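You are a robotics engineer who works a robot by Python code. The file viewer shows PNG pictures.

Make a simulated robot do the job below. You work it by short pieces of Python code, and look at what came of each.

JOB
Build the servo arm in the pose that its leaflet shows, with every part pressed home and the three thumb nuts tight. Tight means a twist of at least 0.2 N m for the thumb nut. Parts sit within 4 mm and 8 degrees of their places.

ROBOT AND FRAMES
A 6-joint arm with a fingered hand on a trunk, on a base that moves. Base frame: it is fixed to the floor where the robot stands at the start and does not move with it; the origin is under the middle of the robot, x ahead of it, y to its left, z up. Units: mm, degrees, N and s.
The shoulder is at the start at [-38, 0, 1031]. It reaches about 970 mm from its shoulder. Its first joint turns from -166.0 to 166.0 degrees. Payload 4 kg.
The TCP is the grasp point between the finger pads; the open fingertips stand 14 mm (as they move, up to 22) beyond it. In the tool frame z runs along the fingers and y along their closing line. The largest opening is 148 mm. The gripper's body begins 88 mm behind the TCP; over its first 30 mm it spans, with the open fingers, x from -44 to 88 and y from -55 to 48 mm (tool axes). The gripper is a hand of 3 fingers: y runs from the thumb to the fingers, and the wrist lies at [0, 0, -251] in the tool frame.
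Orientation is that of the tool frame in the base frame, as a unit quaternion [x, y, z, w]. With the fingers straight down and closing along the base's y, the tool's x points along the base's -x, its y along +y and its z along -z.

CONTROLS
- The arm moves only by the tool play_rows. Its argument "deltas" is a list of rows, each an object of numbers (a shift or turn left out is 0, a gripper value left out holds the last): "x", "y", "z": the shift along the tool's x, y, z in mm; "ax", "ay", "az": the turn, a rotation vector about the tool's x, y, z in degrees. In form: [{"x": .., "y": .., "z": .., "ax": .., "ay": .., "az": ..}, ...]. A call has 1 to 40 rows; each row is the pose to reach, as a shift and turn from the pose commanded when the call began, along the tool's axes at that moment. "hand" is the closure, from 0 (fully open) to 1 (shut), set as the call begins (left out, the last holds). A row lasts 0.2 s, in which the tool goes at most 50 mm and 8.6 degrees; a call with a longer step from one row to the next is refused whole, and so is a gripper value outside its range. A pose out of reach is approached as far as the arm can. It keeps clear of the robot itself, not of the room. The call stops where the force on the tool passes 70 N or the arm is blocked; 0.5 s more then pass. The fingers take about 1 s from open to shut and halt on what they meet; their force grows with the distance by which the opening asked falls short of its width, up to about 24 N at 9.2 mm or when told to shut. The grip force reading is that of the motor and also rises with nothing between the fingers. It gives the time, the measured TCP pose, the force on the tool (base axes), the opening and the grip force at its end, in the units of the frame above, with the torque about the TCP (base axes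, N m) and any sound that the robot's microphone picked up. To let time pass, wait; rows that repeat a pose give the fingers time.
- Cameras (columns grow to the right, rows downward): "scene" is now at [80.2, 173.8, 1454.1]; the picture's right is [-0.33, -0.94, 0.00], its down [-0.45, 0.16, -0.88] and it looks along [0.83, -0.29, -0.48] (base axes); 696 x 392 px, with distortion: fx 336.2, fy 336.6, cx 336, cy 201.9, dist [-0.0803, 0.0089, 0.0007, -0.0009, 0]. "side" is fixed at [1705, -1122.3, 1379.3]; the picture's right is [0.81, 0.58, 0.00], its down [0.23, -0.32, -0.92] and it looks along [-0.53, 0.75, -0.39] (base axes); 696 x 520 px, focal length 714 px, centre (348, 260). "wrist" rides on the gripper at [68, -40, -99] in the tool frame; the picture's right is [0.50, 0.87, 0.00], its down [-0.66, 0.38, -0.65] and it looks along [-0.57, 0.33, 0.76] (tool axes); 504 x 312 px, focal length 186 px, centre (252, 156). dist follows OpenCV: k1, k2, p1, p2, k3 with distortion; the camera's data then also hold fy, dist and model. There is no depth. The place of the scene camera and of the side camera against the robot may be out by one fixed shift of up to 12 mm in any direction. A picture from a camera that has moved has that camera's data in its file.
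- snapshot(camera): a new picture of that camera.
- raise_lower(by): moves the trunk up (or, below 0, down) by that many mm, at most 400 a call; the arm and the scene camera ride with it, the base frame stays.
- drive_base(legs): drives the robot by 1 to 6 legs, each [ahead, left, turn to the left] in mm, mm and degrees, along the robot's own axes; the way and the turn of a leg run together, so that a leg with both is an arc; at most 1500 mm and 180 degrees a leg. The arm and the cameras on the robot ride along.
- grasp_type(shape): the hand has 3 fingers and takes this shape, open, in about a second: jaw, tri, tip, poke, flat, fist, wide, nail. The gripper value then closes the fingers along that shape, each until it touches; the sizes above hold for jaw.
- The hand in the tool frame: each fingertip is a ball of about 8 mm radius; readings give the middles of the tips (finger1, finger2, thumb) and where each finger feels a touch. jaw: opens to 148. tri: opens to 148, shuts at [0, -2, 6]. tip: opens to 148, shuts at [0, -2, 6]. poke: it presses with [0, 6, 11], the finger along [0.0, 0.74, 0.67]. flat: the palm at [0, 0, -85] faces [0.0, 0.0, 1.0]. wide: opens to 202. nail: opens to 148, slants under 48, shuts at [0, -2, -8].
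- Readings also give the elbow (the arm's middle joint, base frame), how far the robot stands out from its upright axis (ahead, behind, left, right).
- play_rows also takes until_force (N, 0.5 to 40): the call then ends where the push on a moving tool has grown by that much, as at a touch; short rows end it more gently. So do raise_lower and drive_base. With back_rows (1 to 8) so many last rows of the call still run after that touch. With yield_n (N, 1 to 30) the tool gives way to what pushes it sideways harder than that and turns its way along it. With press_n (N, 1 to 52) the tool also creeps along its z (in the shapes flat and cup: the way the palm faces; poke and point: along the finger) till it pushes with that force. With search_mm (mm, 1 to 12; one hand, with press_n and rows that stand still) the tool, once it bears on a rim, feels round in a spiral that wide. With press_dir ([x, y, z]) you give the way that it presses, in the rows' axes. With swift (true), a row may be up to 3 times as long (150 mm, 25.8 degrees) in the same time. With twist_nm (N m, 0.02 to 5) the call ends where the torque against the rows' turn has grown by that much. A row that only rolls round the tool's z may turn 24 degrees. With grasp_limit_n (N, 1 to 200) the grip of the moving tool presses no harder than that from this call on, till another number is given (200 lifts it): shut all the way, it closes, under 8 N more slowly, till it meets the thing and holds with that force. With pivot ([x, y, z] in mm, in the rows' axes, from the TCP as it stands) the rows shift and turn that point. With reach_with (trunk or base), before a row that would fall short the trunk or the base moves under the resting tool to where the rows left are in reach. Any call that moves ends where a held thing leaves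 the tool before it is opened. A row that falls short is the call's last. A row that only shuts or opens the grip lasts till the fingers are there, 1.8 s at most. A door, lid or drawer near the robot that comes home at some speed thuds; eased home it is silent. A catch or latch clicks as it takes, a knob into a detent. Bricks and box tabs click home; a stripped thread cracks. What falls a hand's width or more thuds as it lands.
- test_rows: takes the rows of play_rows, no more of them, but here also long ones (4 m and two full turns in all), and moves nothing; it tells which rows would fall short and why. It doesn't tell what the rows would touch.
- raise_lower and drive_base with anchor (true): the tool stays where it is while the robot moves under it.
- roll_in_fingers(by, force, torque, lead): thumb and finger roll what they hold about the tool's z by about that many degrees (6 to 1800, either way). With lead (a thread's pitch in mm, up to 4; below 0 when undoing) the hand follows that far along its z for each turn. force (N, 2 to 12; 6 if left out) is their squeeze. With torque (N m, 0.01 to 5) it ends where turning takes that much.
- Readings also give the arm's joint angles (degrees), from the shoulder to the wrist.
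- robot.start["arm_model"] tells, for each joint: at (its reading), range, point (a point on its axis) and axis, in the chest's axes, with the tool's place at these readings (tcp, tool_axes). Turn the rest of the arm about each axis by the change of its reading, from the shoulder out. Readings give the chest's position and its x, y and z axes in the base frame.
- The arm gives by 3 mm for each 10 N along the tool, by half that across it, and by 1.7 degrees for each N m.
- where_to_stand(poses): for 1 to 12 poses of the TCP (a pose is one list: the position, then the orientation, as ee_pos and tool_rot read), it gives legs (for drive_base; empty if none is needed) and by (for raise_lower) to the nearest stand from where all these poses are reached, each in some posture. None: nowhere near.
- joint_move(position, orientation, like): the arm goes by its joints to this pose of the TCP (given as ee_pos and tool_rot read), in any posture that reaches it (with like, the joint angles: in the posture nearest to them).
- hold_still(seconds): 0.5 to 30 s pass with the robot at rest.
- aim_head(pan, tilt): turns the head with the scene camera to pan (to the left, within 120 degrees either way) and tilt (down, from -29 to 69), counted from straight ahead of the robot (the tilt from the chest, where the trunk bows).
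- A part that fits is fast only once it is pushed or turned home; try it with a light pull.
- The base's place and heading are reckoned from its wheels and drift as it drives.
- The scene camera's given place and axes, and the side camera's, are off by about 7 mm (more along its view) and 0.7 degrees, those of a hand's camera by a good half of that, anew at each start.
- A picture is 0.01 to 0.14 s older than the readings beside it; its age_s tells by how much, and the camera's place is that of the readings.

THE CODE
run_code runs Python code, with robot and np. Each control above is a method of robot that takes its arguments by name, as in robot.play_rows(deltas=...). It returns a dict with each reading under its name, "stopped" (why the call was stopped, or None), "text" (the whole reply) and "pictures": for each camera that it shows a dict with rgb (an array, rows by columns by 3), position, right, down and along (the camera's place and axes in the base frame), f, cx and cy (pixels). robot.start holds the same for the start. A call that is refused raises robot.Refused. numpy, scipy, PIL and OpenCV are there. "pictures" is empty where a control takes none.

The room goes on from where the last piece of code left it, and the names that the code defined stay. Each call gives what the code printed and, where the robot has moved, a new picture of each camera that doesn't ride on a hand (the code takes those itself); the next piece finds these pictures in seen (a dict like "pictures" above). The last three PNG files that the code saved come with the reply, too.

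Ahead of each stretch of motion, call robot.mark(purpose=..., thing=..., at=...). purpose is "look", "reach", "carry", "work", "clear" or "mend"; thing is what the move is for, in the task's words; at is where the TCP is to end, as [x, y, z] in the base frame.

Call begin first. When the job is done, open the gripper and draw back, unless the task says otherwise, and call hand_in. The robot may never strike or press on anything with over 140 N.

Request:
begin()

```text
The code runs in /workdir/runs/start0.
time_s: 0.0
ee_pos: [263.6, -309.9, 1063.7]
tool_rot: [0.0, 1.0, 0.0, 0.0]
wrist_force: [0.4, 0.1, 0.2]
torque: [0.01, 0.0, 0.01]
opening: 147.9
grip_force: 0.0
shape: jaw
fingertips: [[70.0, 40.6, 6.2], [-71.2, 41.4, 6.0], [0.4, -81.4, 5.8]]
joint angles: [51.8, 1.6, 0.0, 101.1, 8.9, 70.8, -144.2]
elbow: [62.4, -37.4, 1393.4]
trunk travel left (down, up): [-182.0, 135.0]
robot x, y, heading: [2.7, -3.7, -0.0]
stands out: [346.0, 312.0, 360.0, 401.0]
chest position: [-68.7, -0.1, 1037.8]
chest axes: [[0.9827, 0.0, -0.1852], [0.0, 1.0, 0.0], [0.1852, 0.0, 0.9827]]
head pan, tilt: [-19.4, 28.4]
at 0 s; pictures: scene, side
```

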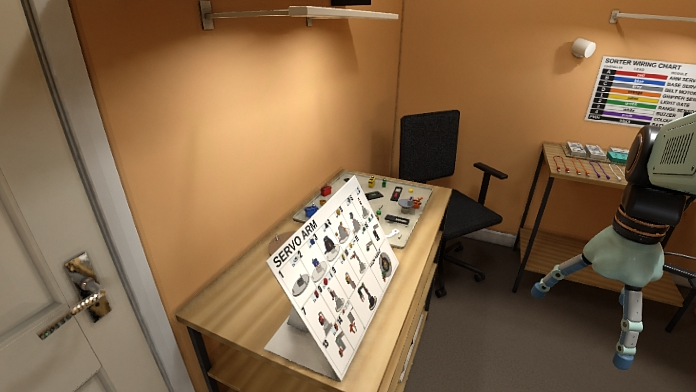

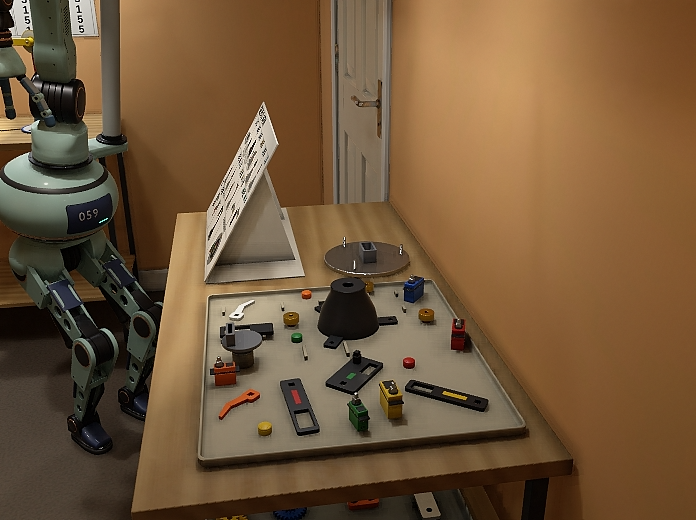

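```python
import numpy as np, cv2, json
from PIL import Image
s=robot.start
for k,v in s.items():
    if k!='pictures': print(k, v)
for c,p in s['pictures'].items():
    print(c,{k:(v if k!='rgb' else v.shape) for k,v in p.items()})
def save(img,name,sc=1,box=None):
    a=img
    if box: a=a[box[1]:box[3],box[0]:box[2]]
    a=cv2.resize(a,None,fx=sc,fy=sc,interpolation=cv2.INTER_CUBIC)
    Image.fromarray(a).save(name)
save(s['pictures']['side']['rgb'],'a.png',4,(180,220,540,480))
save(s['pictures']['scene']['rgb'],'b.png',5,(250,160,460,392))
print([m for m in dir(robot) if not m.startswith('_')])
```

```text
stopped None
text time_s: 0.0
ee_pos: [263.6, -309.9, 1063.7]
tool_rot: [0.0, 1.0, 0.0, 0.0]
wrist_force: [0.4, 0.1, 0.2]
torque: [0.01, 0.0, 0.01]
opening: 147.9
grip_force: 0.0
shape: jaw
fingertips: [[70.0, 40.6, 6.2], [-71.2, 41.4, 6.0], [0.4, -81.4, 5.8]]
joint angles: [51.8, 1.6, 0.0, 101.1, 8.9, 70.8, -144.2]
elbow: [62.4, -37.4, 1393.4]
trunk travel left (down, up): [-182.0, 135.0]
robot x, y, heading: [2.7, -3.7, -0.0]
stands out: [346.0, 312.0, 360.0, 401.0]
chest position: [-68.7, -0.1, 1037.8]
chest axes: [[0.9827, 0.0, -0.1852], [0.0, 1.0, 0.0], [0.1852, 0.0, 0.9827]]
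head pan, tilt: [-19.4, 28.4]
time_s 0.0
ee_pos [263.6, -309.9, 1063.7]
tool_rot [0.0, 1.0, 0.0, 0.0]
wrist_force [0.4, 0.1, 0.2]
torque [0.01, 0.0, 0.01]
opening 147.9
grip_force 0.0
shape jaw
fingertips [[70.0, 40.6, 6.2], [-71.2, 41.4, 6.0], [0.4, -81.4, 5.8]]
joint angles [51.8, 1.6, 0.0, 101.1, 8.9, 70.8, -144.2]
elbow [62.4, -37.4, 1393.4]
trunk travel left (down, up) [-182.0, 135.0]
robot x, y, heading [2.7, -3.7, -0.0]
stands out [346.0, 312.0, 360.0, 401.0]
chest position [-68.7, -0.1, 1037.8]
chest axes [[0.9827, 0.0, -0.1852], [0.0, 1.0, 0.0], [0.1852, 0.0, 0.9827]]
head pan, tilt [-19.4, 28.4]
arm_model {'at': [51.78, 1.63, 0.0, 101.09, 8.85, 70.84, -144.23], 'range': [[-164.0, 164.0], [-84.0, 118.0], [0.0, 0.0], [2.0, 147.0], [-164.0, 164.0], [-115.0, 115.0], [-172.0, 172.0]], 'point': [[30.0, 0.0, -167.5], [30.0, 0.0, 0.0], [32.0, -2.5, 112.3], [60.1, -38.2, 373.2], [132.0, -129.6, 385.9], [273.8, -309.7, 334.1], [286.8, -309.7, 265.3]], 'axis': [[0.0, 0.0, -1.0], [0.7857, 0.6186, 0.0], [0.0, 0.0, 0.0], [0.7857, 0.6186, 0.0], [0.6034, -0.7664, -0.2203], [0.7973, 0.5846, 0.1501], [0.1851, -0.0001, -0.9827]], 'slides': [False, False, False, False, False, False, False], 'tcp': [320.2, -309.7, 87.8], 'tool_axes': [[-0.9827, -0.0002, -0.1851], [-0.0002, 1.0, -0.0001], [0.1851, -0.0001, -0.9827]]}
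scene {'position': array([  80.2,  173.8, 1454.1]), 'right': array([-0.3322, -0.9432,  0.    ]), 'down': array([-0.4481,  0.1578, -0.8799]), 'along': array([ 0.8299, -0.2923, -0.4751]), 'f': 336.2, 'cx': 336.0, 'cy': 201.9, 'fy': 336.6, 'dist': array([-0.0803,  0.0089,  0.0007, -0.0009,  0.    ]), 'model': 'radial', 'age_s': 0.035, 'rgb': (392, 696, 3)}
wrist {'position': array([ 194.2, -349.5, 1163.8]), 'right': array([-0.499 ,  0.8666,  0.0012]), 'down': array([0.6567, 0.3772, 0.653 ]), 'along': array([ 0.5655,  0.3266, -0.7574]), 'f': 185.9, 'cx': 252.0, 'cy': 156.0, 'age_s': 0.044, 'rgb': (312, 504, 3)}
side {'position': array([ 1705. , -1122.3,  1379.3]), 'right': array([0.8145, 0.5801, 0.    ]), 'down': array([ 0.2252, -0.3161, -0.9216]), 'along': array([-0.5346,  0.7507, -0.3881]), 'f': 714.3, 'cx': 348.0, 'cy': 260.0, 'age_s': 0.042, 'rgb': (520, 696, 3)}
['Refused', 'start']
at 0 s; pictures: a.png, b.png
```

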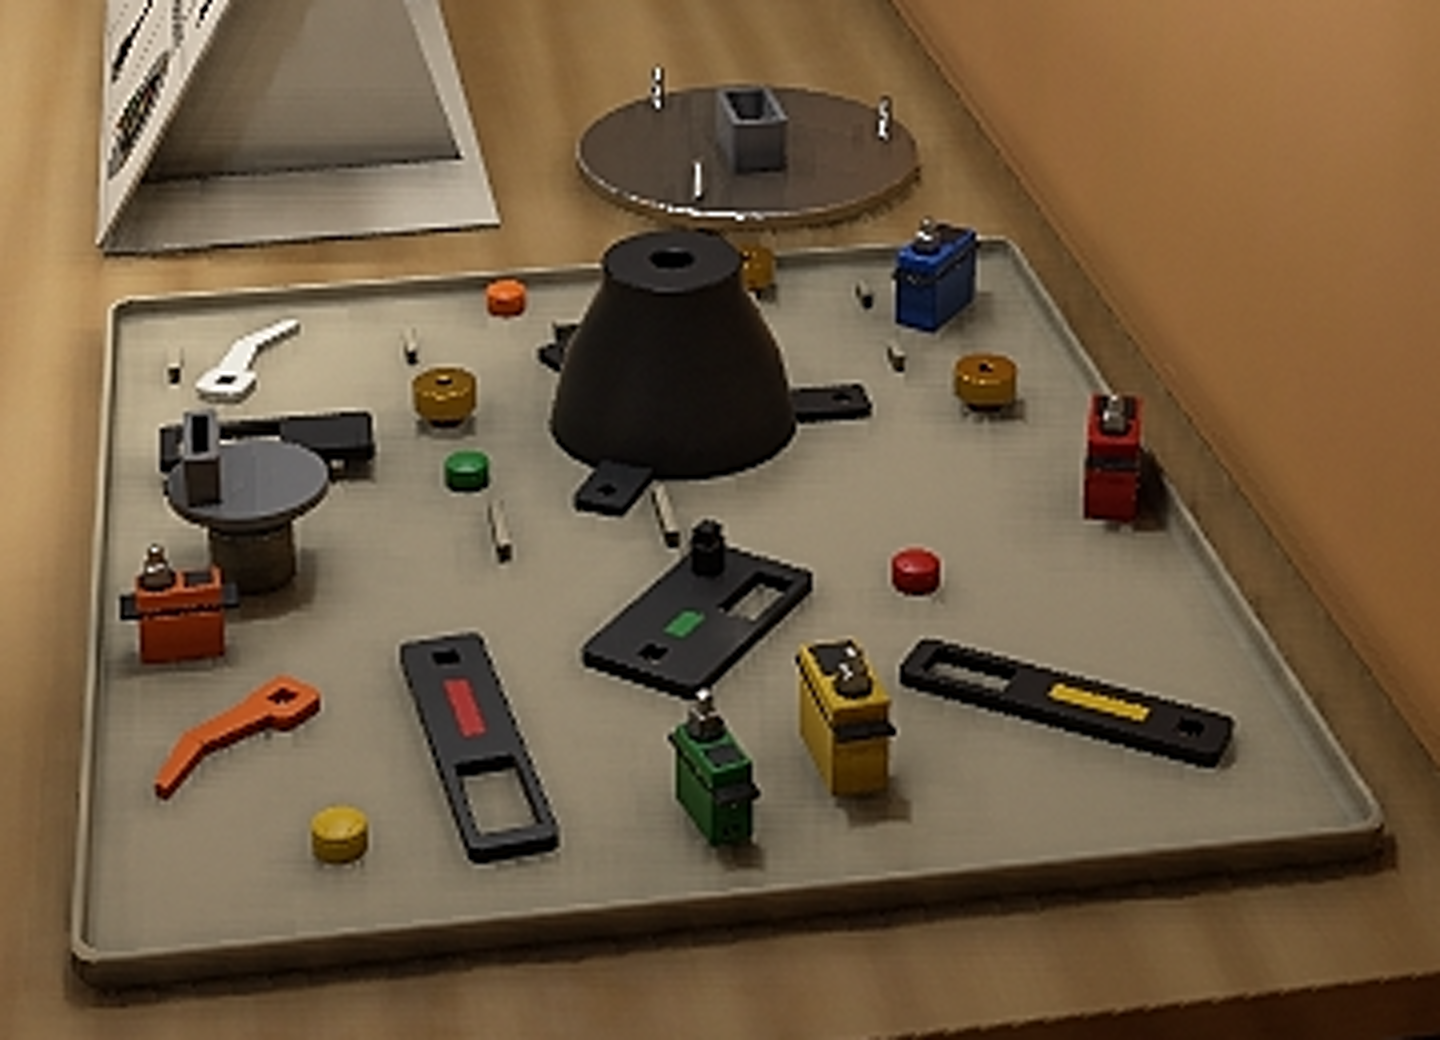

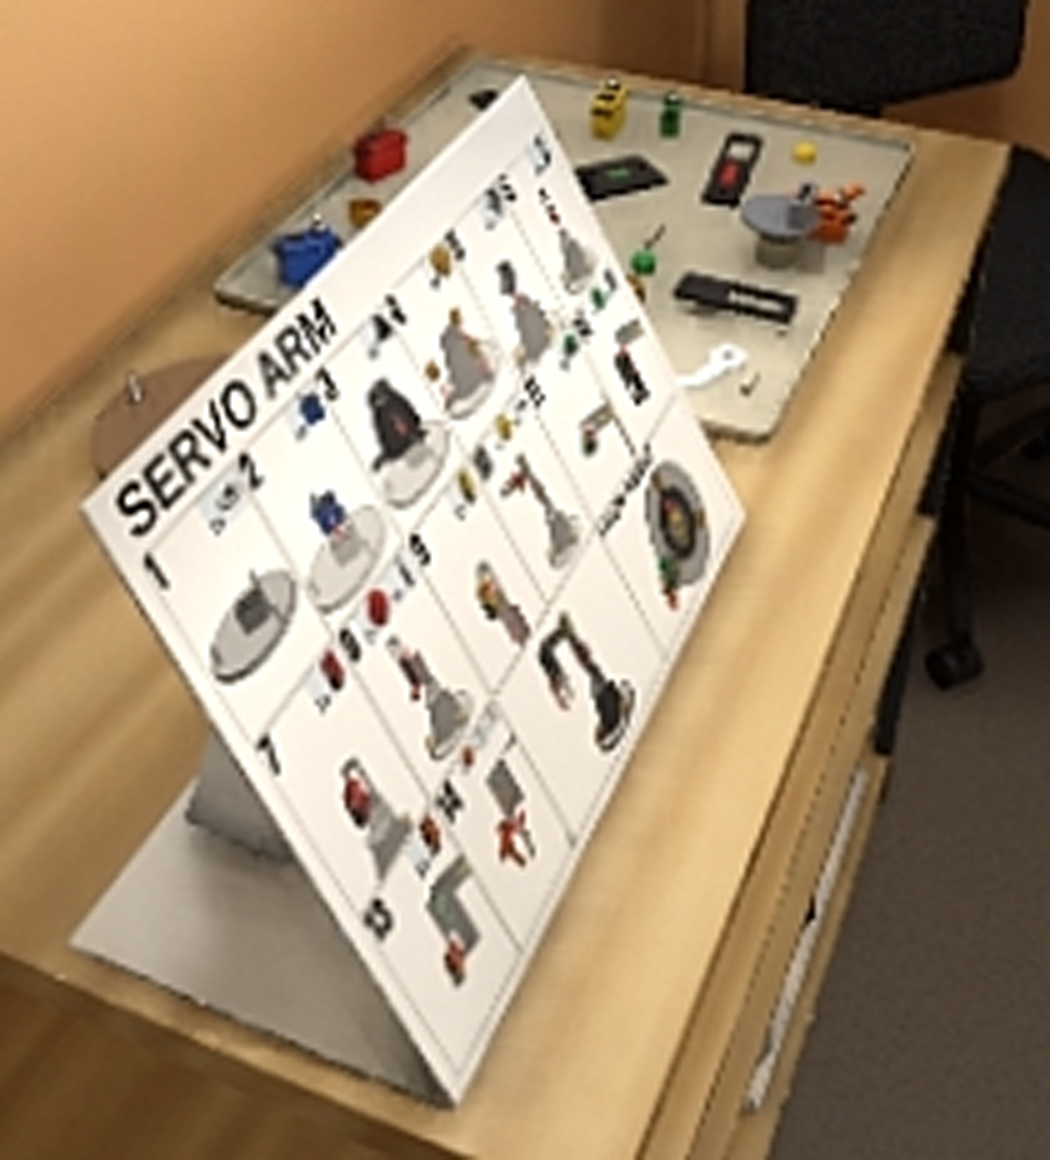

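```python
from scipy.spatial.transform import Rotation as Rot
from scipy.optimize import least_squares
np.set_printoptions(precision=1,suppress=True,linewidth=150)
def camR(p): return np.array([p['right'],p['down'],p['along']],float).T
def ray(p,u,v):
    if 'dist' in p:
        K=np.array([[p['f'],0,p['cx']],[0,p.get('fy',p['f']),p['cy']],[0,0,1]])
        x,y=cv2.undistortPointsIter(np.array([[[u,v]]],float),K,np.array(p['dist'],float),None,None,(3,50,1e-10))[0,0]
    else: x,y=(u-p['cx'])/p['f'],(v-p['cy'])/p['f']
    d=camR(p)@np.array([x,y,1.]); return np.array(p['position'],float),d/np.linalg.norm(d)
def proj(p,X):
    X=np.atleast_2d(np.array(X,float)); c=(X-p['position'])@camR(p)
    x=c[:,0]/c[:,2];y=c[:,1]/c[:,2]
    if 'dist' in p:
        k1,k2,p1,p2,k3=p['dist'];r2=x*x+y*y;k=1+k1*r2+k2*r2**2+k3*r2**3
        x,y=x*k+2*p1*x*y+p2*(r2+2*x*x),y*k+p1*(r2+2*y*y)+2*p2*x*y
    return np.stack([p['f']*x+p['cx'],p.get('fy',p['f'])*y+p['cy']],1)
def onz(p,u,v,z):
    o,d=ray(p,u,v); return o+d*(z-o[2])/d[2]
def tri(obs):
    A=np.zeros((3,3));b=np.zeros(3);rs=[]
    for p,u,v in obs:
        o,d=ray(p,u,v);M=np.eye(3)-np.outer(d,d);A+=M;b+=M@o;rs.append((o,M))
    X=np.linalg.solve(A,b); return X,[round(float(np.linalg.norm(M@(X-o))),1) for o,M in rs]
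S0=s['pictures']['scene'];D0=s['pictures']['side']
for n,a,b in [('leaf top right',(355,175),(278,143)),('leaf top left',(266,261.5),(263,102)),('leaf bot right',(399,263),(205,281)),('leaf bot left',(341,381),(207,211)),('table near-left back',(176,315),(387,202)),('table right front',(452,189),(131,513)),('table right back',(344,169),(573,459)),('ycap',(411,190.5),(265,428)),('blue',(311,211),(414,290)),('red',(326,191),(458,335)),('gcap',(378.5,212),(296.5,337.5))]:
    print(n,tri([(S0,*a),(D0,*b)]))
save(s['pictures']['wrist']['rgb'],'a.png',2)
save(S0['rgb'],'b.png',2)
save(D0['rgb'],'c.png',2)
```

```text
leaf top right (array([ 868.5, -161.7, 1075.5]), [2.3, 2.3])
leaf top left (array([ 570.5,  132.2, 1073.7]), [2.5, 2.5])
leaf bot right (array([ 767.3, -271. ,  815.4]), [2.1, 2.1])
leaf bot left (array([468.7,  24.2, 814.1]), [1.8, 1.8])
table near-left back (array([774.9, 357.9, 806.8]), [1.5, 1.5])
table right front (array([1148.1, -749.2,  808.8]), [5.3, 5.3])
table right back (array([1514.8, -373.8,  809. ]), [0.6, 0.6])
ycap (array([1174. , -554.4,  819.8]), [4.8, 4.8])
blue (array([1126.6,  -99.6,  831. ]), [3.8, 3.8])
red (array([1268.4, -203.3,  830.1]), [3.2, 3.2])
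gcap (array([1054. , -343.2,  819.9]), [5.0, 5.0])
at 0 s; pictures: a.png, b.png, c.png
```

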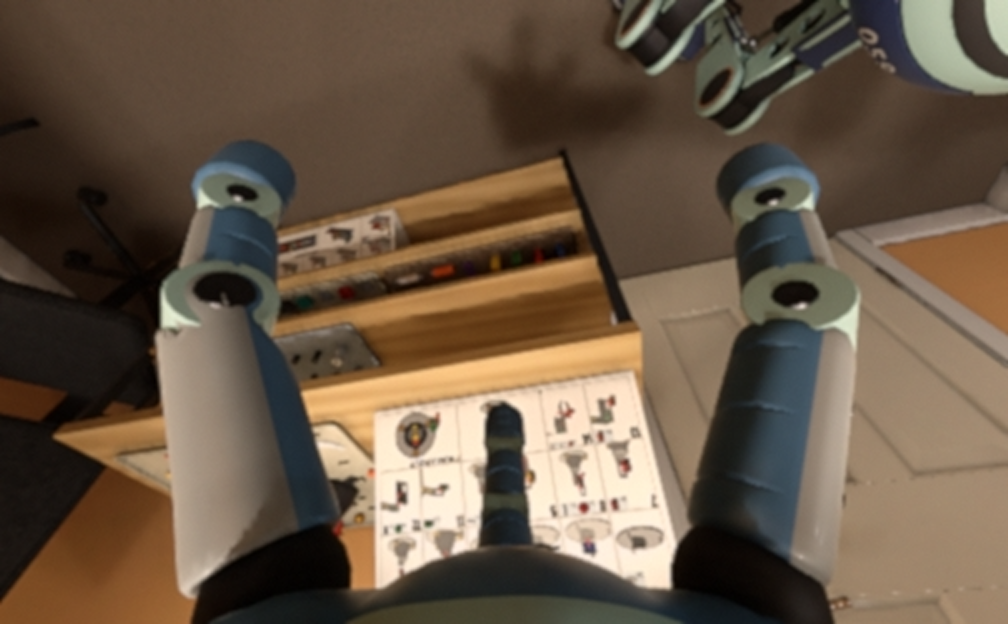

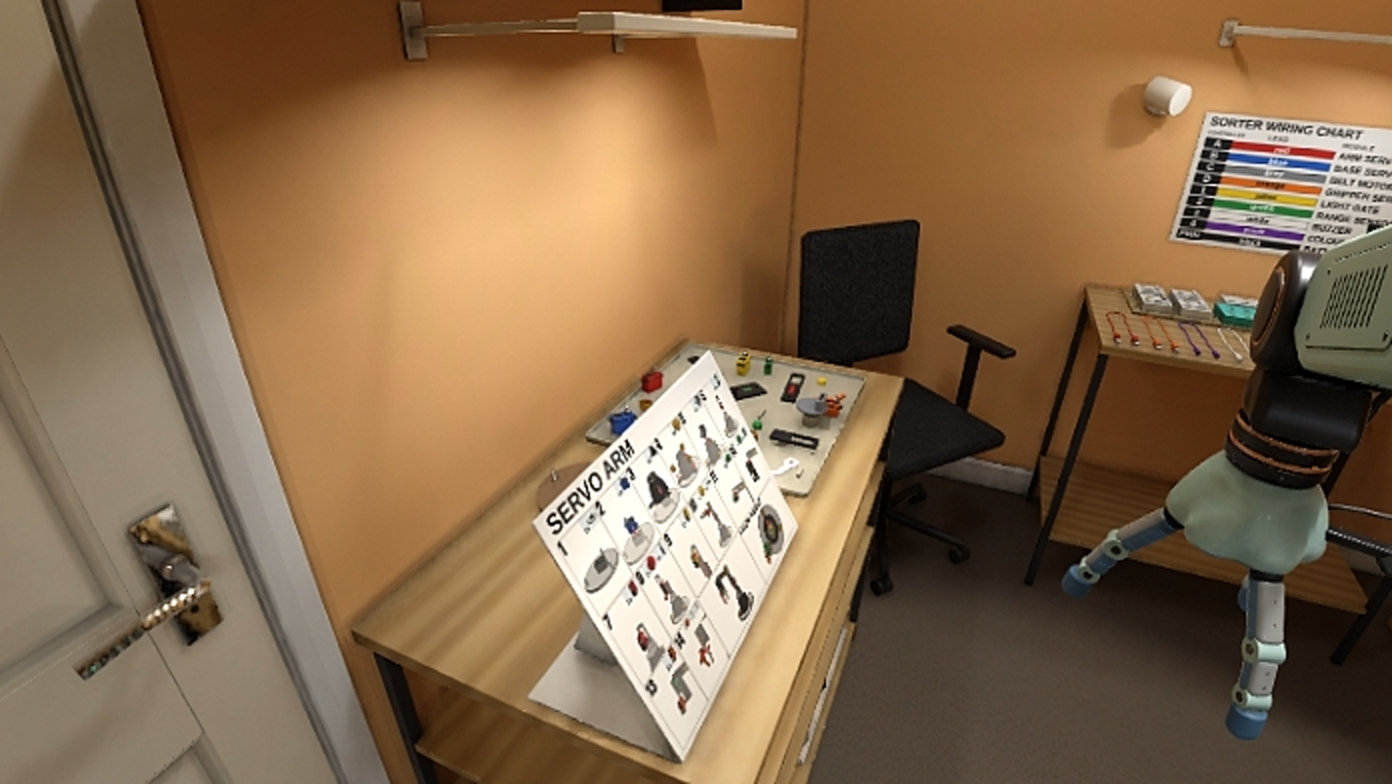

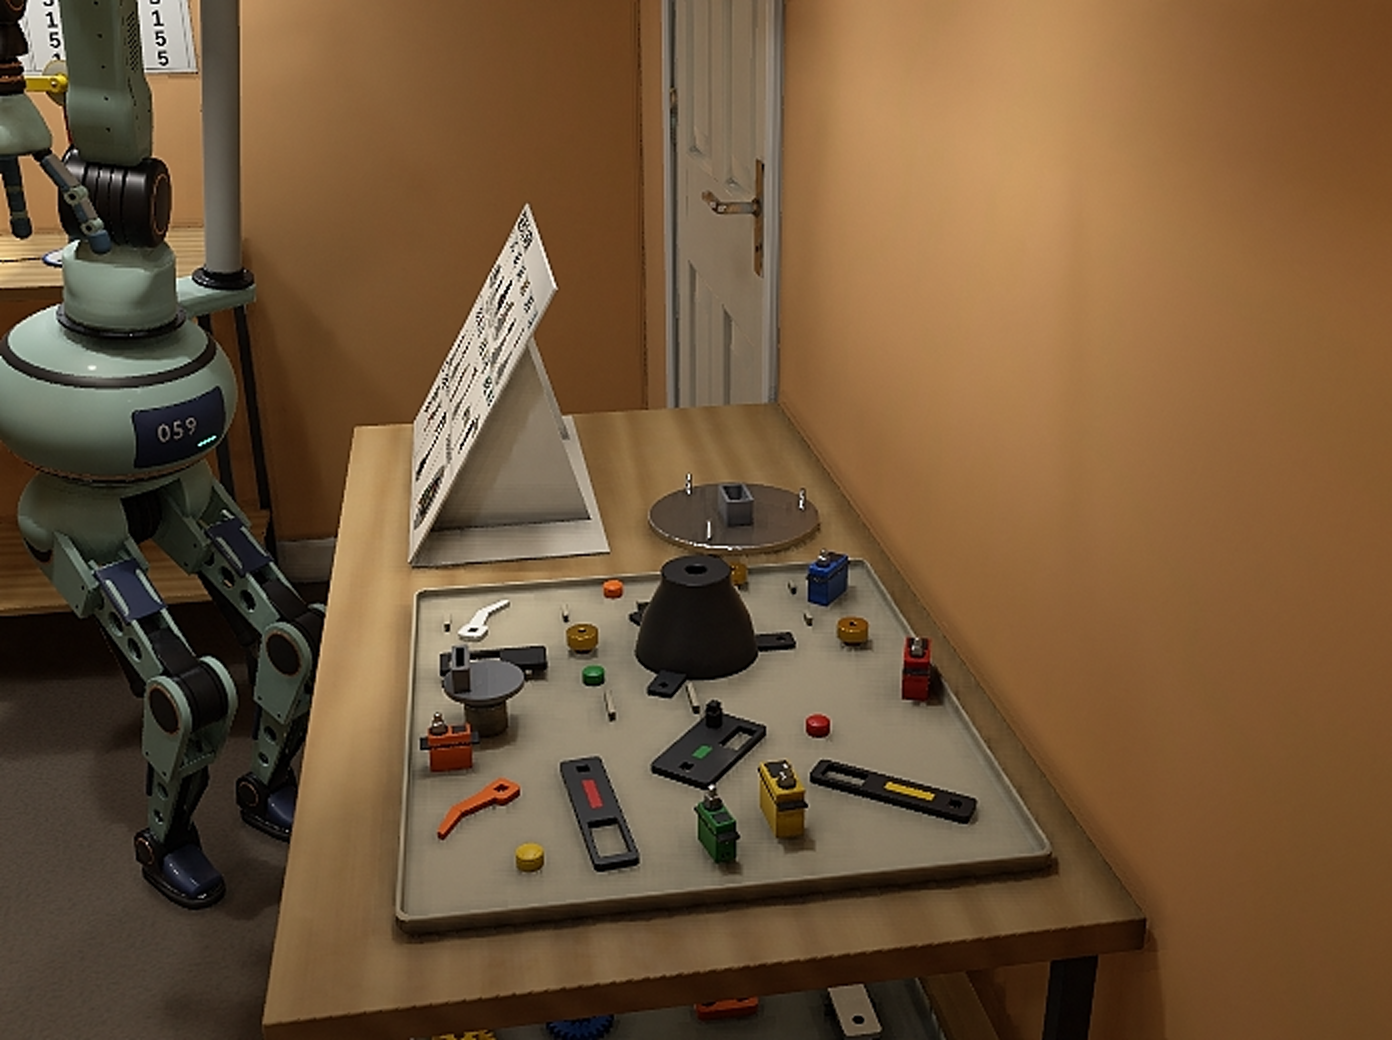

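```python
TH=np.radians(45.3)
RT=np.array([[np.cos(TH),-np.sin(TH),0],[np.sin(TH),np.cos(TH),0],[0,0,1]])
def toT(X): return np.array(X,float)@RT
def toB(X): return np.array(X,float)@RT.T
def sd(u,v,z): return toT(onz(D0,180+(u+.5)/4-.5,220+(v+.5)/4-.5,z))
for n,u,v,z in [('plate',748,152,815),('plateL',577,155,815),('plateR',920,152,815),('tray fl',113,303,818),('tray bl',1008,240,818),('tray br',1382,822,818),('tray fr',78,955,818),('cone',674,425,812),('blue',935,305,812),('red',1112,505,812),('yellow',845,765,812),('green',715,820,812),('orange',182,652,812),('turn',252,570,812),('ycap',340,825,822),('ylink',1070,700,816),('rlink',478,735,816),('glink',700,615,816)]:
    print(n,sd(u,v,z))
for n,u,v in [('rtoe',102,453),('rheel',72,437),('ltoe',143,420)]:
    print(n,onz(D0,u,v,0))
for n,u,v in [('table fr',131,513),('table fl',177,213),('table bl',387,202),('table br',573,459)]:
    print(n,toT(onz(D0,u,v,808)))
def down(yaw):  # tool pointing down, tool y along table-frame angle yaw
    a=np.radians(yaw); y=np.array([np.cos(a),np.sin(a),0]); z=np.array([0,0,-1.]); return np.array([np.cross(y,z),y,z]).T
def pose(P,R): return list(toB(P))+list(Rot.from_matrix(RT@R).as_quat())
for ps in [[pose([660,-680,850],down(90))],[pose([660,-680,850],down(90)),pose([740,-850,830],down(90)),pose([400,-900,830],down(90))],[pose([720,-1150,820],down(90)),pose([660,-680,850],down(90))]]:
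    r=robot.where_to_stand(poses=ps);print(r['text'])
```

```text
plate [ 670.5 -675.2  815. ]
plateL [ 583.5 -664.2  815. ]
plateR [ 757.4 -690.3  815. ]
tray fl [ 351.1 -807.4  818. ]
tray bl [ 769.6 -809.9  818. ]
tray br [  762.5 -1275.6   818. ]
tray fr [  343.9 -1271.5   818. ]
cone [ 583.4 -954.8  812. ]
blue [ 720.7 -861.   812. ]
red [  743.6 -1050.9   812. ]
yellow [  598.9 -1206.    812. ]
green [  549.5 -1229.1   812. ]
orange [  377.4 -1096.1   812. ]
turn [  404.5 -1042.6   812. ]
ycap [  426.7 -1224.6   822. ]
ylink [  684.1 -1186.9   816. ]
rlink [  477.1 -1172.8   816. ]
glink [  566.2 -1109.8   816. ]
rtoe [  72.1 -114.5    0. ]
rheel [ -70.4 -119.4    0. ]
ltoe [39.5 68.8  0. ]
table fr [  269.5 -1342.1   808. ]
table fl [ 272.6 -301.9  808. ]
table bl [ 796.8 -305.8  808. ]
table br [  799.7 -1339.    808. ]
legs: [[450.0, -450.0, 0.0]]
by: 100.0
legs: None
by: None
legs: None
by: None
at 0 s; pictures: scene, side
```

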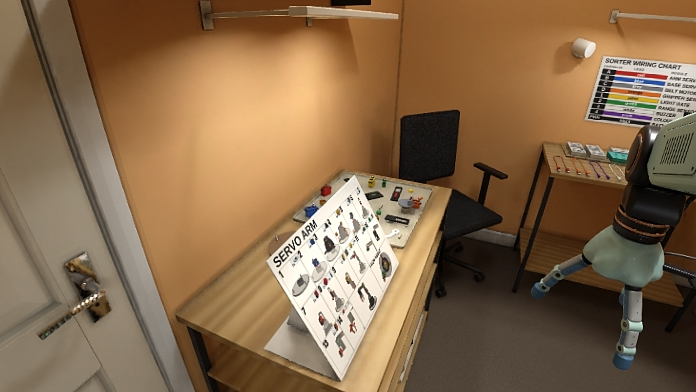

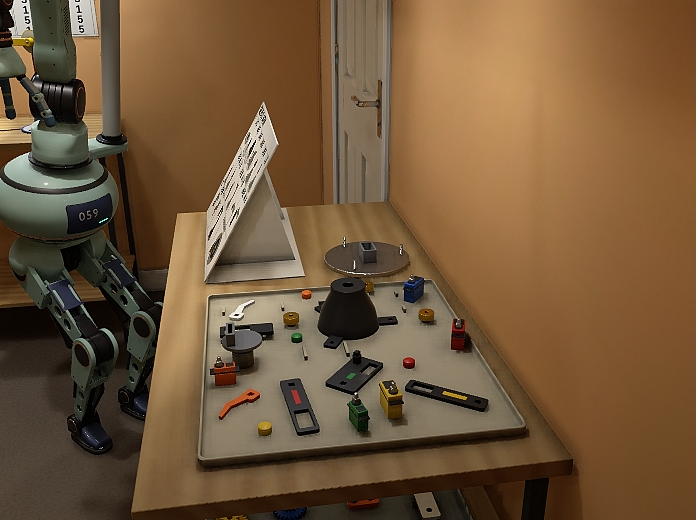

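```python
def onplane(p,u,v,n,c):
    o,d=ray(p,u,v);n=np.array(n,float);return o+d*(c-o@n)/(d@n)
for n,u,v,y in [('rknee c',86,352,-160),('rknee front',119,350,-80),('lknee c',143,327,70),('sphere c',57,195,0),('sphere label',88,214,-0),('post',112,130,174),('bracket',128,148,200)]:
    print(n,onplane(D0,u,v,[0,1,0],y))
W0=s['pictures']['wrist']
for n,a,b in [('rtoe',(322,32),(104,446)),]:
    print(n,tri([(W0,*a),(D0,*b)]))
save(D0['rgb'],'a.png',3,(0,100,230,470))
```

```text
rknee c [ 148.3 -160.   398.4]
rknee front [181.3 -80.  378.1]
lknee c [ 98.5  70.  359. ]
sphere c [-127.7    0.   750.6]
sphere label [ 10.1   0.  720.3]
post [-70.9 174.  916. ]
bracket [-41.  200.  861.1]
rtoe (array([115.5, -50.3,  56.9]), [73.4, 73.4])
at 0 s; pictures: a.png
```

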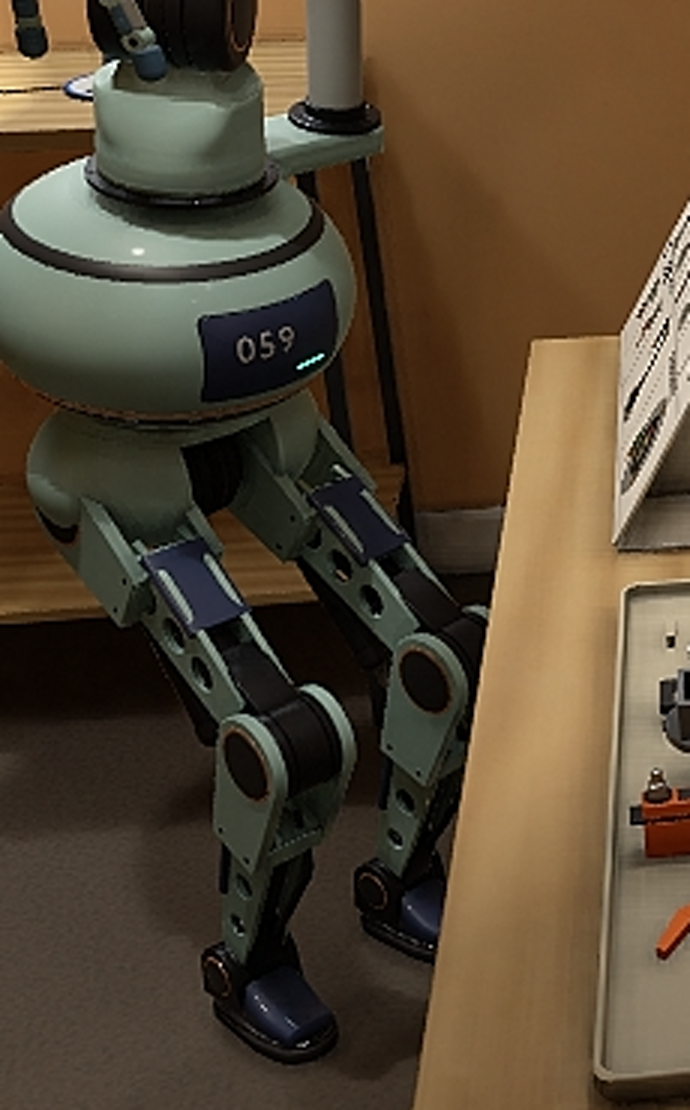

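```python
def twist(D,th):
    t=np.radians(th)
    if abs(t)<1e-6: return [float(D[0]),float(D[1]),0.]
    c,s_=np.cos(-t/2),np.sin(-t/2);k=(t/2)/np.sin(t/2)
    return [float(k*(c*D[0]-s_*D[1])),float(k*(s_*D[0]+c*D[1])),float(th)]
tg=toB([20,-700,0])
leg=twist(tg[:2]-np.array([2.7,-3.7]),45.3);print(leg)
robot.mark(purpose='look',thing='leaflet',at=[float(x) for x in toB([283,-1010,1064])])
r=robot.drive_base(legs=[leg]);print(r['text'])
r=robot.aim_head(pan=0,tilt=58);print(r['text'])
```

```text
[294.5739059631009, -650.6711336145319, 45.3]
time_s: 10.2
ee_pos: [894.4, -509.6, 1063.4]
tool_rot: [-0.372, 0.928, 0.0, 0.0]
wrist_force: [0.8, 0.3, 0.5]
torque: [0.03, 0.0, -0.01]
opening: 147.9
grip_force: 0.1
shape: jaw
fingertips: [[70.0, 40.6, 6.2], [-71.2, 41.4, 6.0], [0.4, -81.4, 5.8]]
joint angles: [51.8, 1.6, 0.0, 101.1, 8.9, 70.8, -144.2]
elbow: [562.9, -454.7, 1394.2]
trunk travel left (down, up): [-182.0, 135.0]
robot x, y, heading: [491.2, -465.7, 43.6]
stands out: [346.0, 312.0, 360.0, 401.0]
chest position: [441.4, -513.7, 1036.0]
chest axes: [[0.7114, 0.678, -0.1852], [-0.6899, 0.7239, 0.0], [0.1341, 0.1278, 0.9827]]
head pan, tilt: [-19.4, 28.4]
stops so far: 1
stopped in leg 1: the robot was blocked (the scanner: something stands in the base's way); the commanded pose is now the measured one
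time_s: 11.5
ee_pos: [894.4, -509.6, 1063.4]
tool_rot: [-0.372, 0.928, 0.0, 0.0]
wrist_force: [-0.2, -0.4, -0.7]
torque: [0.0, -0.02, 0.01]
opening: 147.9
grip_force: 0.0
shape: jaw
fingertips: [[70.0, 40.6, 6.2], [-71.2, 41.4, 6.0], [0.4, -81.4, 5.8]]
joint angles: [51.8, 1.6, 0.0, 101.1, 8.8, 70.8, -144.2]
elbow: [562.9, -454.7, 1394.2]
trunk travel left (down, up): [-182.0, 135.0]
robot x, y, heading: [491.2, -465.7, 43.6]
stands out: [346.0, 312.0, 335.0, 401.0]
chest position: [441.4, -513.7, 1036.0]
chest axes: [[0.7114, 0.678, -0.1852], [-0.6899, 0.7239, 0.0], [0.1341, 0.1278, 0.9827]]
head pan, tilt: [-0.1, 58.0]
stops so far: 1
at 12 s; pictures: scene, side
```

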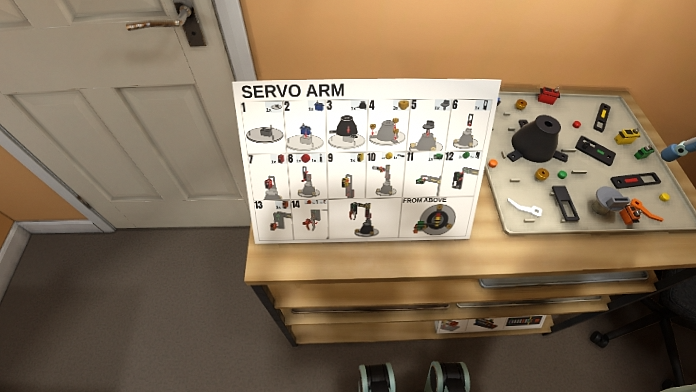

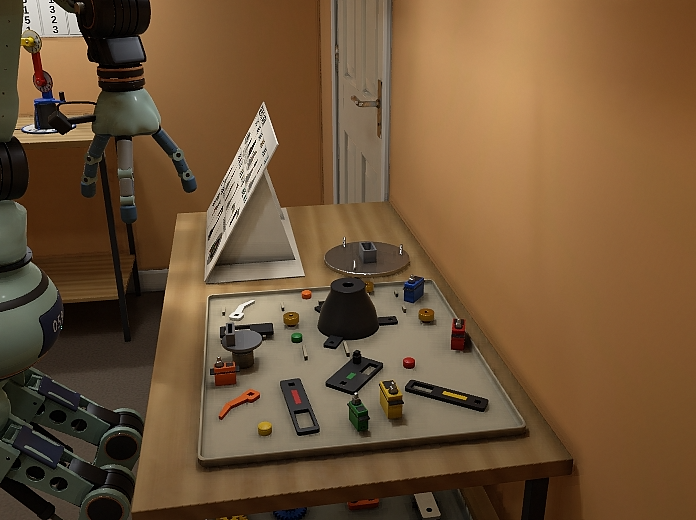

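```python
S1=seen['scene'];print({k:v for k,v in S1.items() if k!='rgb'})
def rect_leaf(p,cs,box=(0,0,420,297),sc=3.5):
    # cs: pixel corners TL,TR,BR,BL ; undistort -> homography
    n=[]
    for u,v in cs:
        o,d=ray(p,u,v);c=d@camR(p);n.append(c[:2]/c[2])
    H=cv2.getPerspectiveTransform(np.float32([[0,0],[420,0],[420,297],[0,297]]),np.float32(n))
    xs=np.arange(box[0],box[2],1/sc);ys=np.arange(box[1],box[3],1/sc);X,Y=np.meshgrid(xs,ys)
    q=np.stack([X.ravel(),Y.ravel(),np.ones(X.size)],1)@H.T;q=q/q[:,2:]
    uv=proj(p,q@camR(p).T*100+p['position'])
    return cv2.remap(p['rgb'],uv[:,0].reshape(X.shape).astype('f4'),uv[:,1].reshape(X.shape).astype('f4'),cv2.INTER_LANCZOS4)
cs1=[(231.5,81.5),(501.5,79),(470,238.5),(254.5,243.5)]
Image.fromarray(rect_leaf(S1,cs1)).save('a.png')
save(S1['rgb'],'b.png',6,(480,75,696,245))
```

```text
{'position': array([ 386.9, -275.4, 1404.2]), 'right': array([ 0.7, -0.7,  0. ]), 'down': array([-0.6, -0.6, -0.5]), 'along': array([ 0.4,  0.4, -0.8]), 'f': 336.2, 'cx': 336.0, 'cy': 201.9, 'fy': 336.6, 'dist': array([-0.1,  0. ,  0. , -0. ,  0. ]), 'model': 'radial', 'age_s': 0.049}
at 12 s; pictures: a.png, b.png
```

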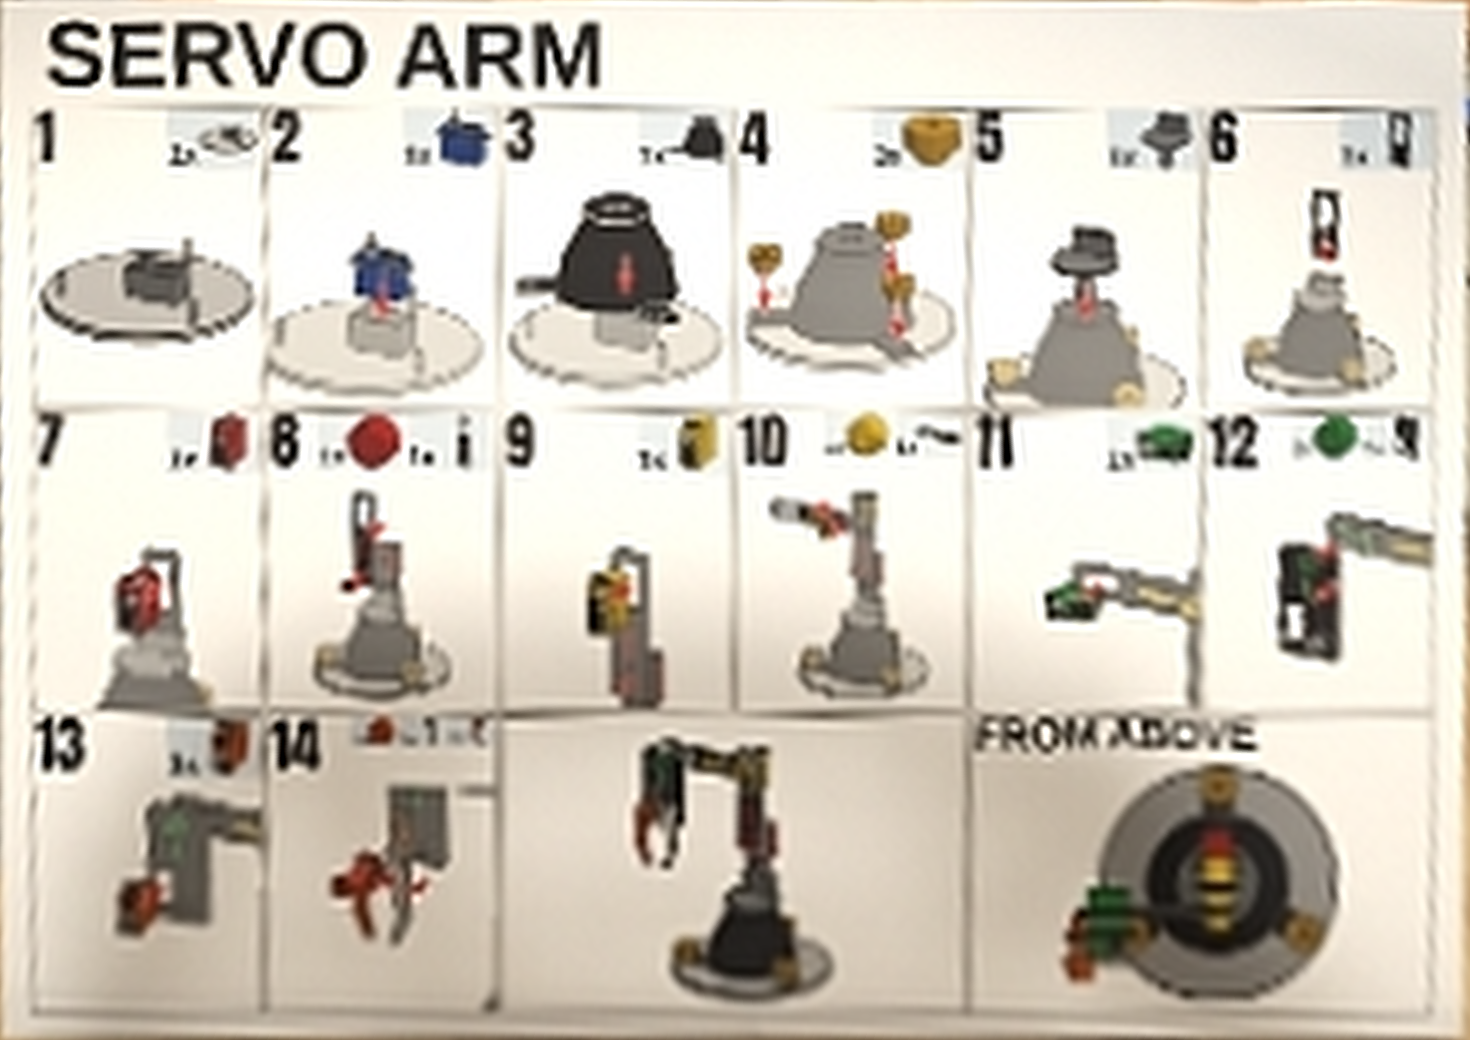

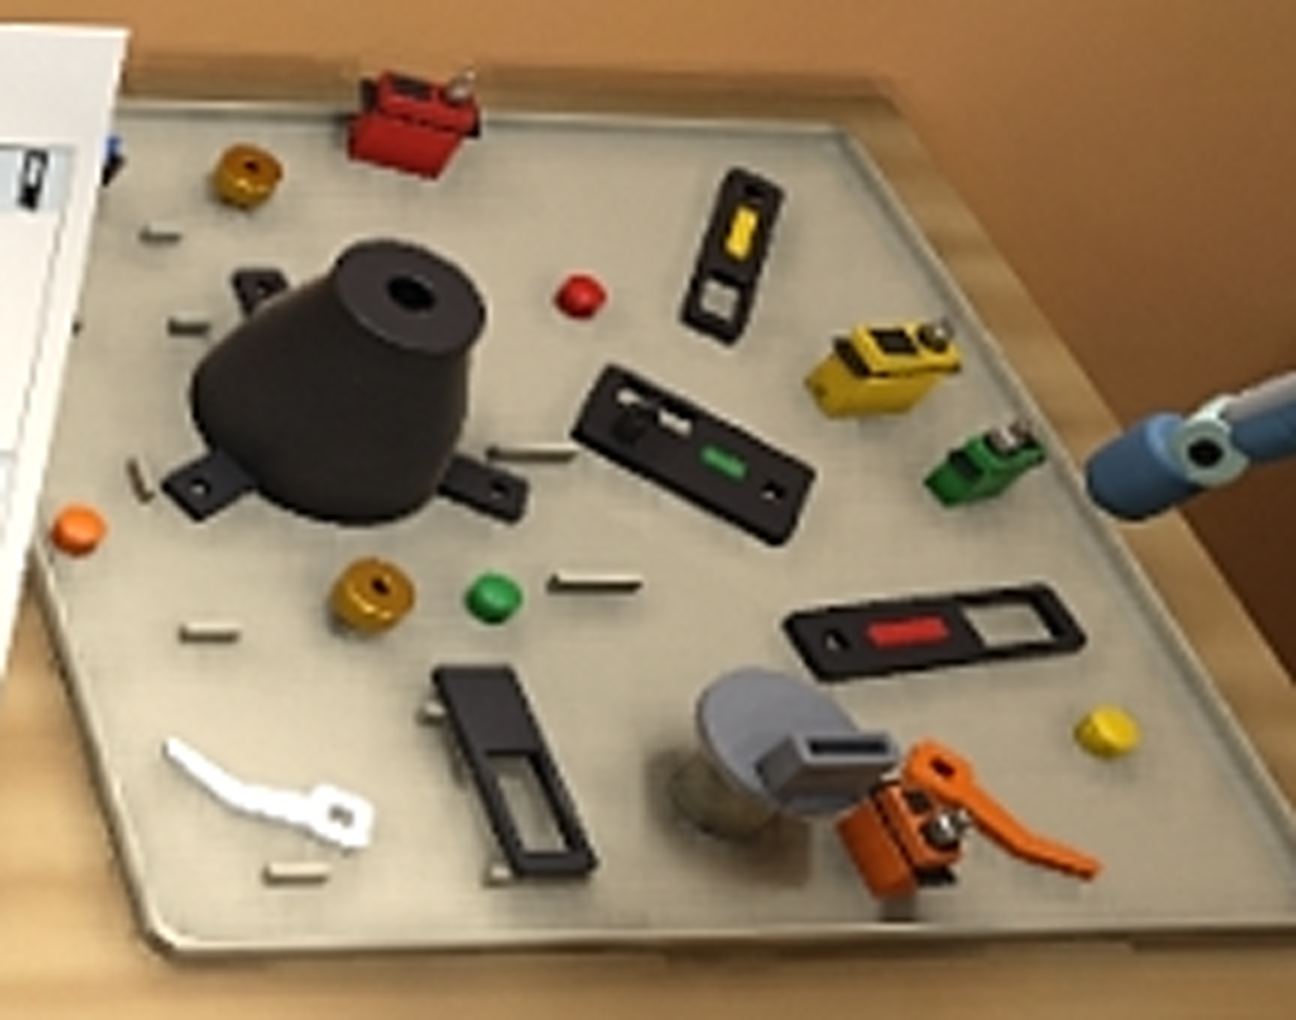

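```python
AM=robot.start['arm_model']
AT=np.array(AM['at']);RNG=np.array(AM['range']);PT=np.array(AM['point']);AX=np.array(AM['axis'])
TCP0=np.array(AM['tcp']);TR0=np.array(AM['tool_axes']).T
JI=[0,1,3,4,5,6]
def rv(a,deg):
    a=np.array(a,float);return Rot.from_rotvec(a/np.linalg.norm(a)*np.radians(deg)).as_matrix()
def fk(q,chest):
    R,t=chest;pts=[]
    R=R.copy();t=t.copy()
    for i in JI:
        pts.append(R@PT[i]+t)
        Ri=rv(AX[i],q[i]-AT[i]); t=t+R@(PT[i]-Ri@PT[i]); R=R@Ri
    return R@TCP0+t,R@TR0,pts
def chestT(r): return RT.T@np.array(r['chest axes']).T, toT(r['chest position'])
def poseT(r): return toT(r['ee_pos']), RT.T@Rot.from_quat(r['tool_rot']).as_matrix()
print(fk(np.array(r['joint angles']),chestT(r))[:2],poseT(r))
print(r['ee_pos'],r['tool_rot'],list(r.keys()))
for n,u,v,z in [('stud near base',698,197,815),('stud L base',657,108,815),('stud R base',884,138,815),('sock fl',728,171,815),('sock fr',787,168,815),('sock bl',718,140,815)]:
    print(n,sd(u,v,z))
# plate outline
pts=np.array([sd(u,v,815)[:2] for u,v in [(577,157),(600,122),(660,97),(745,86),(830,95),(895,120),(919,153),(890,187),(820,209),(745,215),(660,208),(600,187)]])
f=least_squares(lambda c:np.linalg.norm(pts-c[:2],axis=1)-c[2],[670,-675,87]);print(f.x,f.fun)
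save(D0['rgb'],'a.png',12,(315,228,420,285))
```

```text
(array([ 266.9, -994.6, 1063.2]), array([[-1.,  0., -0.],
       [ 0.,  1., -0.],
       [ 0., -0., -1.]])) (array([ 266.9, -994.2, 1063.4]), array([[-1.,  0.,  0.],
       [ 0.,  1.,  0.],
       [ 0.,  0., -1.]]))
[894.4, -509.6, 1063.4] [-0.372, 0.928, 0.0, 0.0] ['stopped', 'text', 'time_s', 'ee_pos', 'tool_rot', 'wrist_force', 'torque', 'opening', 'grip_force', 'shape', 'fingertips', 'joint angles', 'elbow', 'trunk travel left (down, up)', 'robot x, y, heading', 'stands out', 'chest position', 'chest axes', 'head pan, tilt', 'stops so far', 'pictures']
stud near base [ 634.9 -727.7  815. ]
stud L base [ 634.5 -607.2  815. ]
stud R base [ 743.7 -668.8  815. ]
sock fl [ 655.7 -697.9  815. ]
sock fr [ 685.8 -699.2  815. ]
sock bl [ 658.3 -656.7  815. ]
[ 671.1 -670.    86.9] [ 1.1 -2.4 -2.3  0.9  0.8  0.8  1.2 -0.6 -2.2 -1.9  1.6  3.1]
at 12 s; pictures: a.png
```

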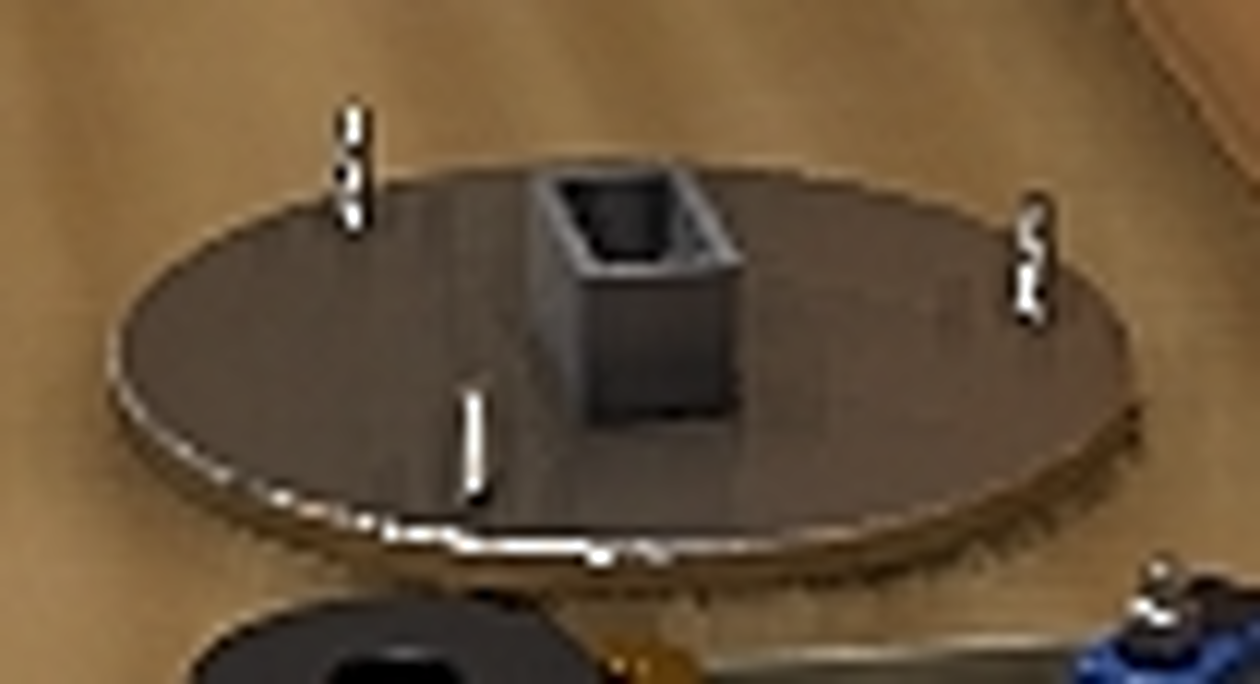

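```python
def camT(p):
    q=dict(p)
    for k in ('position','right','down','along'): q[k]=toT(p[k])
    return q
S1T=camT(S1)
def leafpose(p,cs):
    obj=np.array([[0,0,0],[420,0,0],[420,297,0],[0,297,0]],float)
    def res(x): return (proj(p,obj@Rot.from_rotvec(x[:3]).as_matrix().T+x[3:])-np.array(cs)).ravel()
    R0=np.array([[0,-1,0],[-.5,0,-.866],[.866,0,-.5]]).T
    f=least_squares(res,list(Rot.from_matrix(R0).as_rotvec())+[495,-316,1075]);return Rot.from_rotvec(f.x[:3]).as_matrix(),f.x[3:],f.fun
np.set_printoptions(precision=2)
LR,LO,e=leafpose(S1T,cs1);print(LR,LO,e)
for c in [[0,0,0],[420,0,0],[420,297,0],[0,297,0]]: print(LR@c+LO)
def ik(P,R,q0,chest):
    q0=np.array(q0,float)
    def res(x):
        q=q0.copy();q[JI]=x;p,Rr,_=fk(q,chest)
        return np.r_[p-P,Rot.from_matrix(Rr@R.T).as_rotvec()*300]
    f=least_squares(res,np.clip(q0[JI],RNG[JI,0]+.01,RNG[JI,1]-.01),bounds=(RNG[JI,0],RNG[JI,1]),xtol=1e-6,ftol=1e-6)
    q=q0.copy();q[JI]=f.x;return q,np.linalg.norm(f.fun)
RAD=np.array([68,-40,0.]);RAD/=np.linalg.norm(RAD)
def ori_zr(z,rad):
    z=np.array(z,float);z/=np.linalg.norm(z);a=np.array(rad,float);a-=z*(a@z);a/=np.linalg.norm(a)
    return np.array([a,np.cross(z,a),z]).T@np.array([RAD,np.cross([0,0,1],RAD),[0,0,1]])
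from scipy.spatial.transform import Slerp
def interp(wps,v=40,w=7.5,rnd=30,ease=True):
    # wps: list of (P,R); returns rows of poses along a corner-rounded path
    Ps=[np.array(p,float) for p,_ in wps];Rs=Rot.from_matrix([R for _,R in wps])
    L=[0]
    for i in range(1,len(Ps)): L.append(L[-1]+max(np.linalg.norm(Ps[i]-Ps[i-1])/v,np.degrees((Rs[i]*Rs[i-1].inv()).magnitude())/w,1e-3))
    L=np.array(L);sl=Slerp(L,Rs);Ps=np.array(Ps)
    def pos(t): return np.array([np.interp(t,L,Ps[:,k]) for k in range(3)])
    T=L[-1]
    if ease and T>1.5:
        n=int(np.ceil(T+1));sp=np.ones(n);sp[0]=.55;sp[-1]=.45;ts=np.cumsum(sp)/sp.sum()*T
    else:
        n=max(1,int(np.ceil(T-1e-6)));ts=np.arange(1,n+1)/n*T
    out=[]
    for t in ts:
        t=min(t,T);h=min(rnd/v,t,T-t)
        p=np.mean([pos(t+h*k) for k in np.linspace(-1,1,9)],0)
        out.append((p,sl(t).as_matrix()))
    return out
def chk(rows,q,chest,show=True):
    out=[]
    for P,R in rows:
        q,e=ik(P,R,q,chest);out.append((q,e))
    if show:
        Q=np.array([o[0] for o in out]);print('n',len(rows),'maxerr',round(max(o[1] for o in out),2),'qmin',Q.min(0)[JI].round(),'qmax',Q.max(0)[JI].round(),'end',Q[-1][JI].round(),'maxstep',np.abs(np.diff(Q,axis=0)).max(0)[JI].round() if len(Q)>1 else 0)
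    return out
ch=chestT(r);q=np.array(r['joint angles']);cur=poseT(r)
for side in (1,-1):
  for pitch in (35,45):
    z=[np.cos(np.radians(pitch)),0,-np.sin(np.radians(pitch))]
    R=ori_zr(z,[0,side,0])
    x0=400 if side==1 else 330
    wp=[cur,(LR@[x0+60,165,-110]+LO,R),(LR@[x0,165,-35]+LO,R),(LR@[x0-335,165,-35]+LO,R)]
    print(side,pitch);chk(interp(wp),q,ch)
```

```text
[[-0.   -0.51  0.86]
 [-1.    0.   -0.  ]
 [-0.   -0.86 -0.51]] [ 504.22 -321.86 1073.57] [-0.09 -0.06 -0.14  0.35  0.44 -0.26 -0.17 -0.09]
[ 504.22 -321.86 1073.57]
[ 502.43 -741.85 1072.23]
[ 351.39 -740.4   816.51]
[ 353.17 -320.4   817.84]
1 35
n 29 maxerr 159.03 qmin [ -27.  -16.  102.   11.   10. -142.] qmax [ 58.   2. 147. 164.  72. -88.] end [ -27.   -1.  136.  164.   10. -121.] maxstep [12.  4.  5. 28.  9. 21.]
1 45
n 29 maxerr 99.76 qmin [ -55.  -20.  102.   11.  -42. -141.] qmax [ 54.   9. 147. 164.  71. -23.] end [-55.   9. 128.  92. -42. -26.] maxstep [28. 11.  5. 78. 39. 99.]
-1 35
n 23 maxerr 74.28 qmin [ -62.  -30.  105.  -76.  -56. -172.] qmax [ 51.  21. 147.  68.  67. -79.] end [ -62.   21.  129.   68.  -56. -172.] maxstep [10.  7.  7. 97. 15. 93.]
-1 45
n 22 maxerr 78.09 qmin [ -59.  -29.  105.   10.  -46. -172.] qmax [  51.   18.  147.   67.   67. -147.] end [ -59.   18.  130.   67.  -46. -172.] maxstep [9. 6. 7. 7. 8. 6.]
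at 12 s; pictures: none, as the robot has not moved
```

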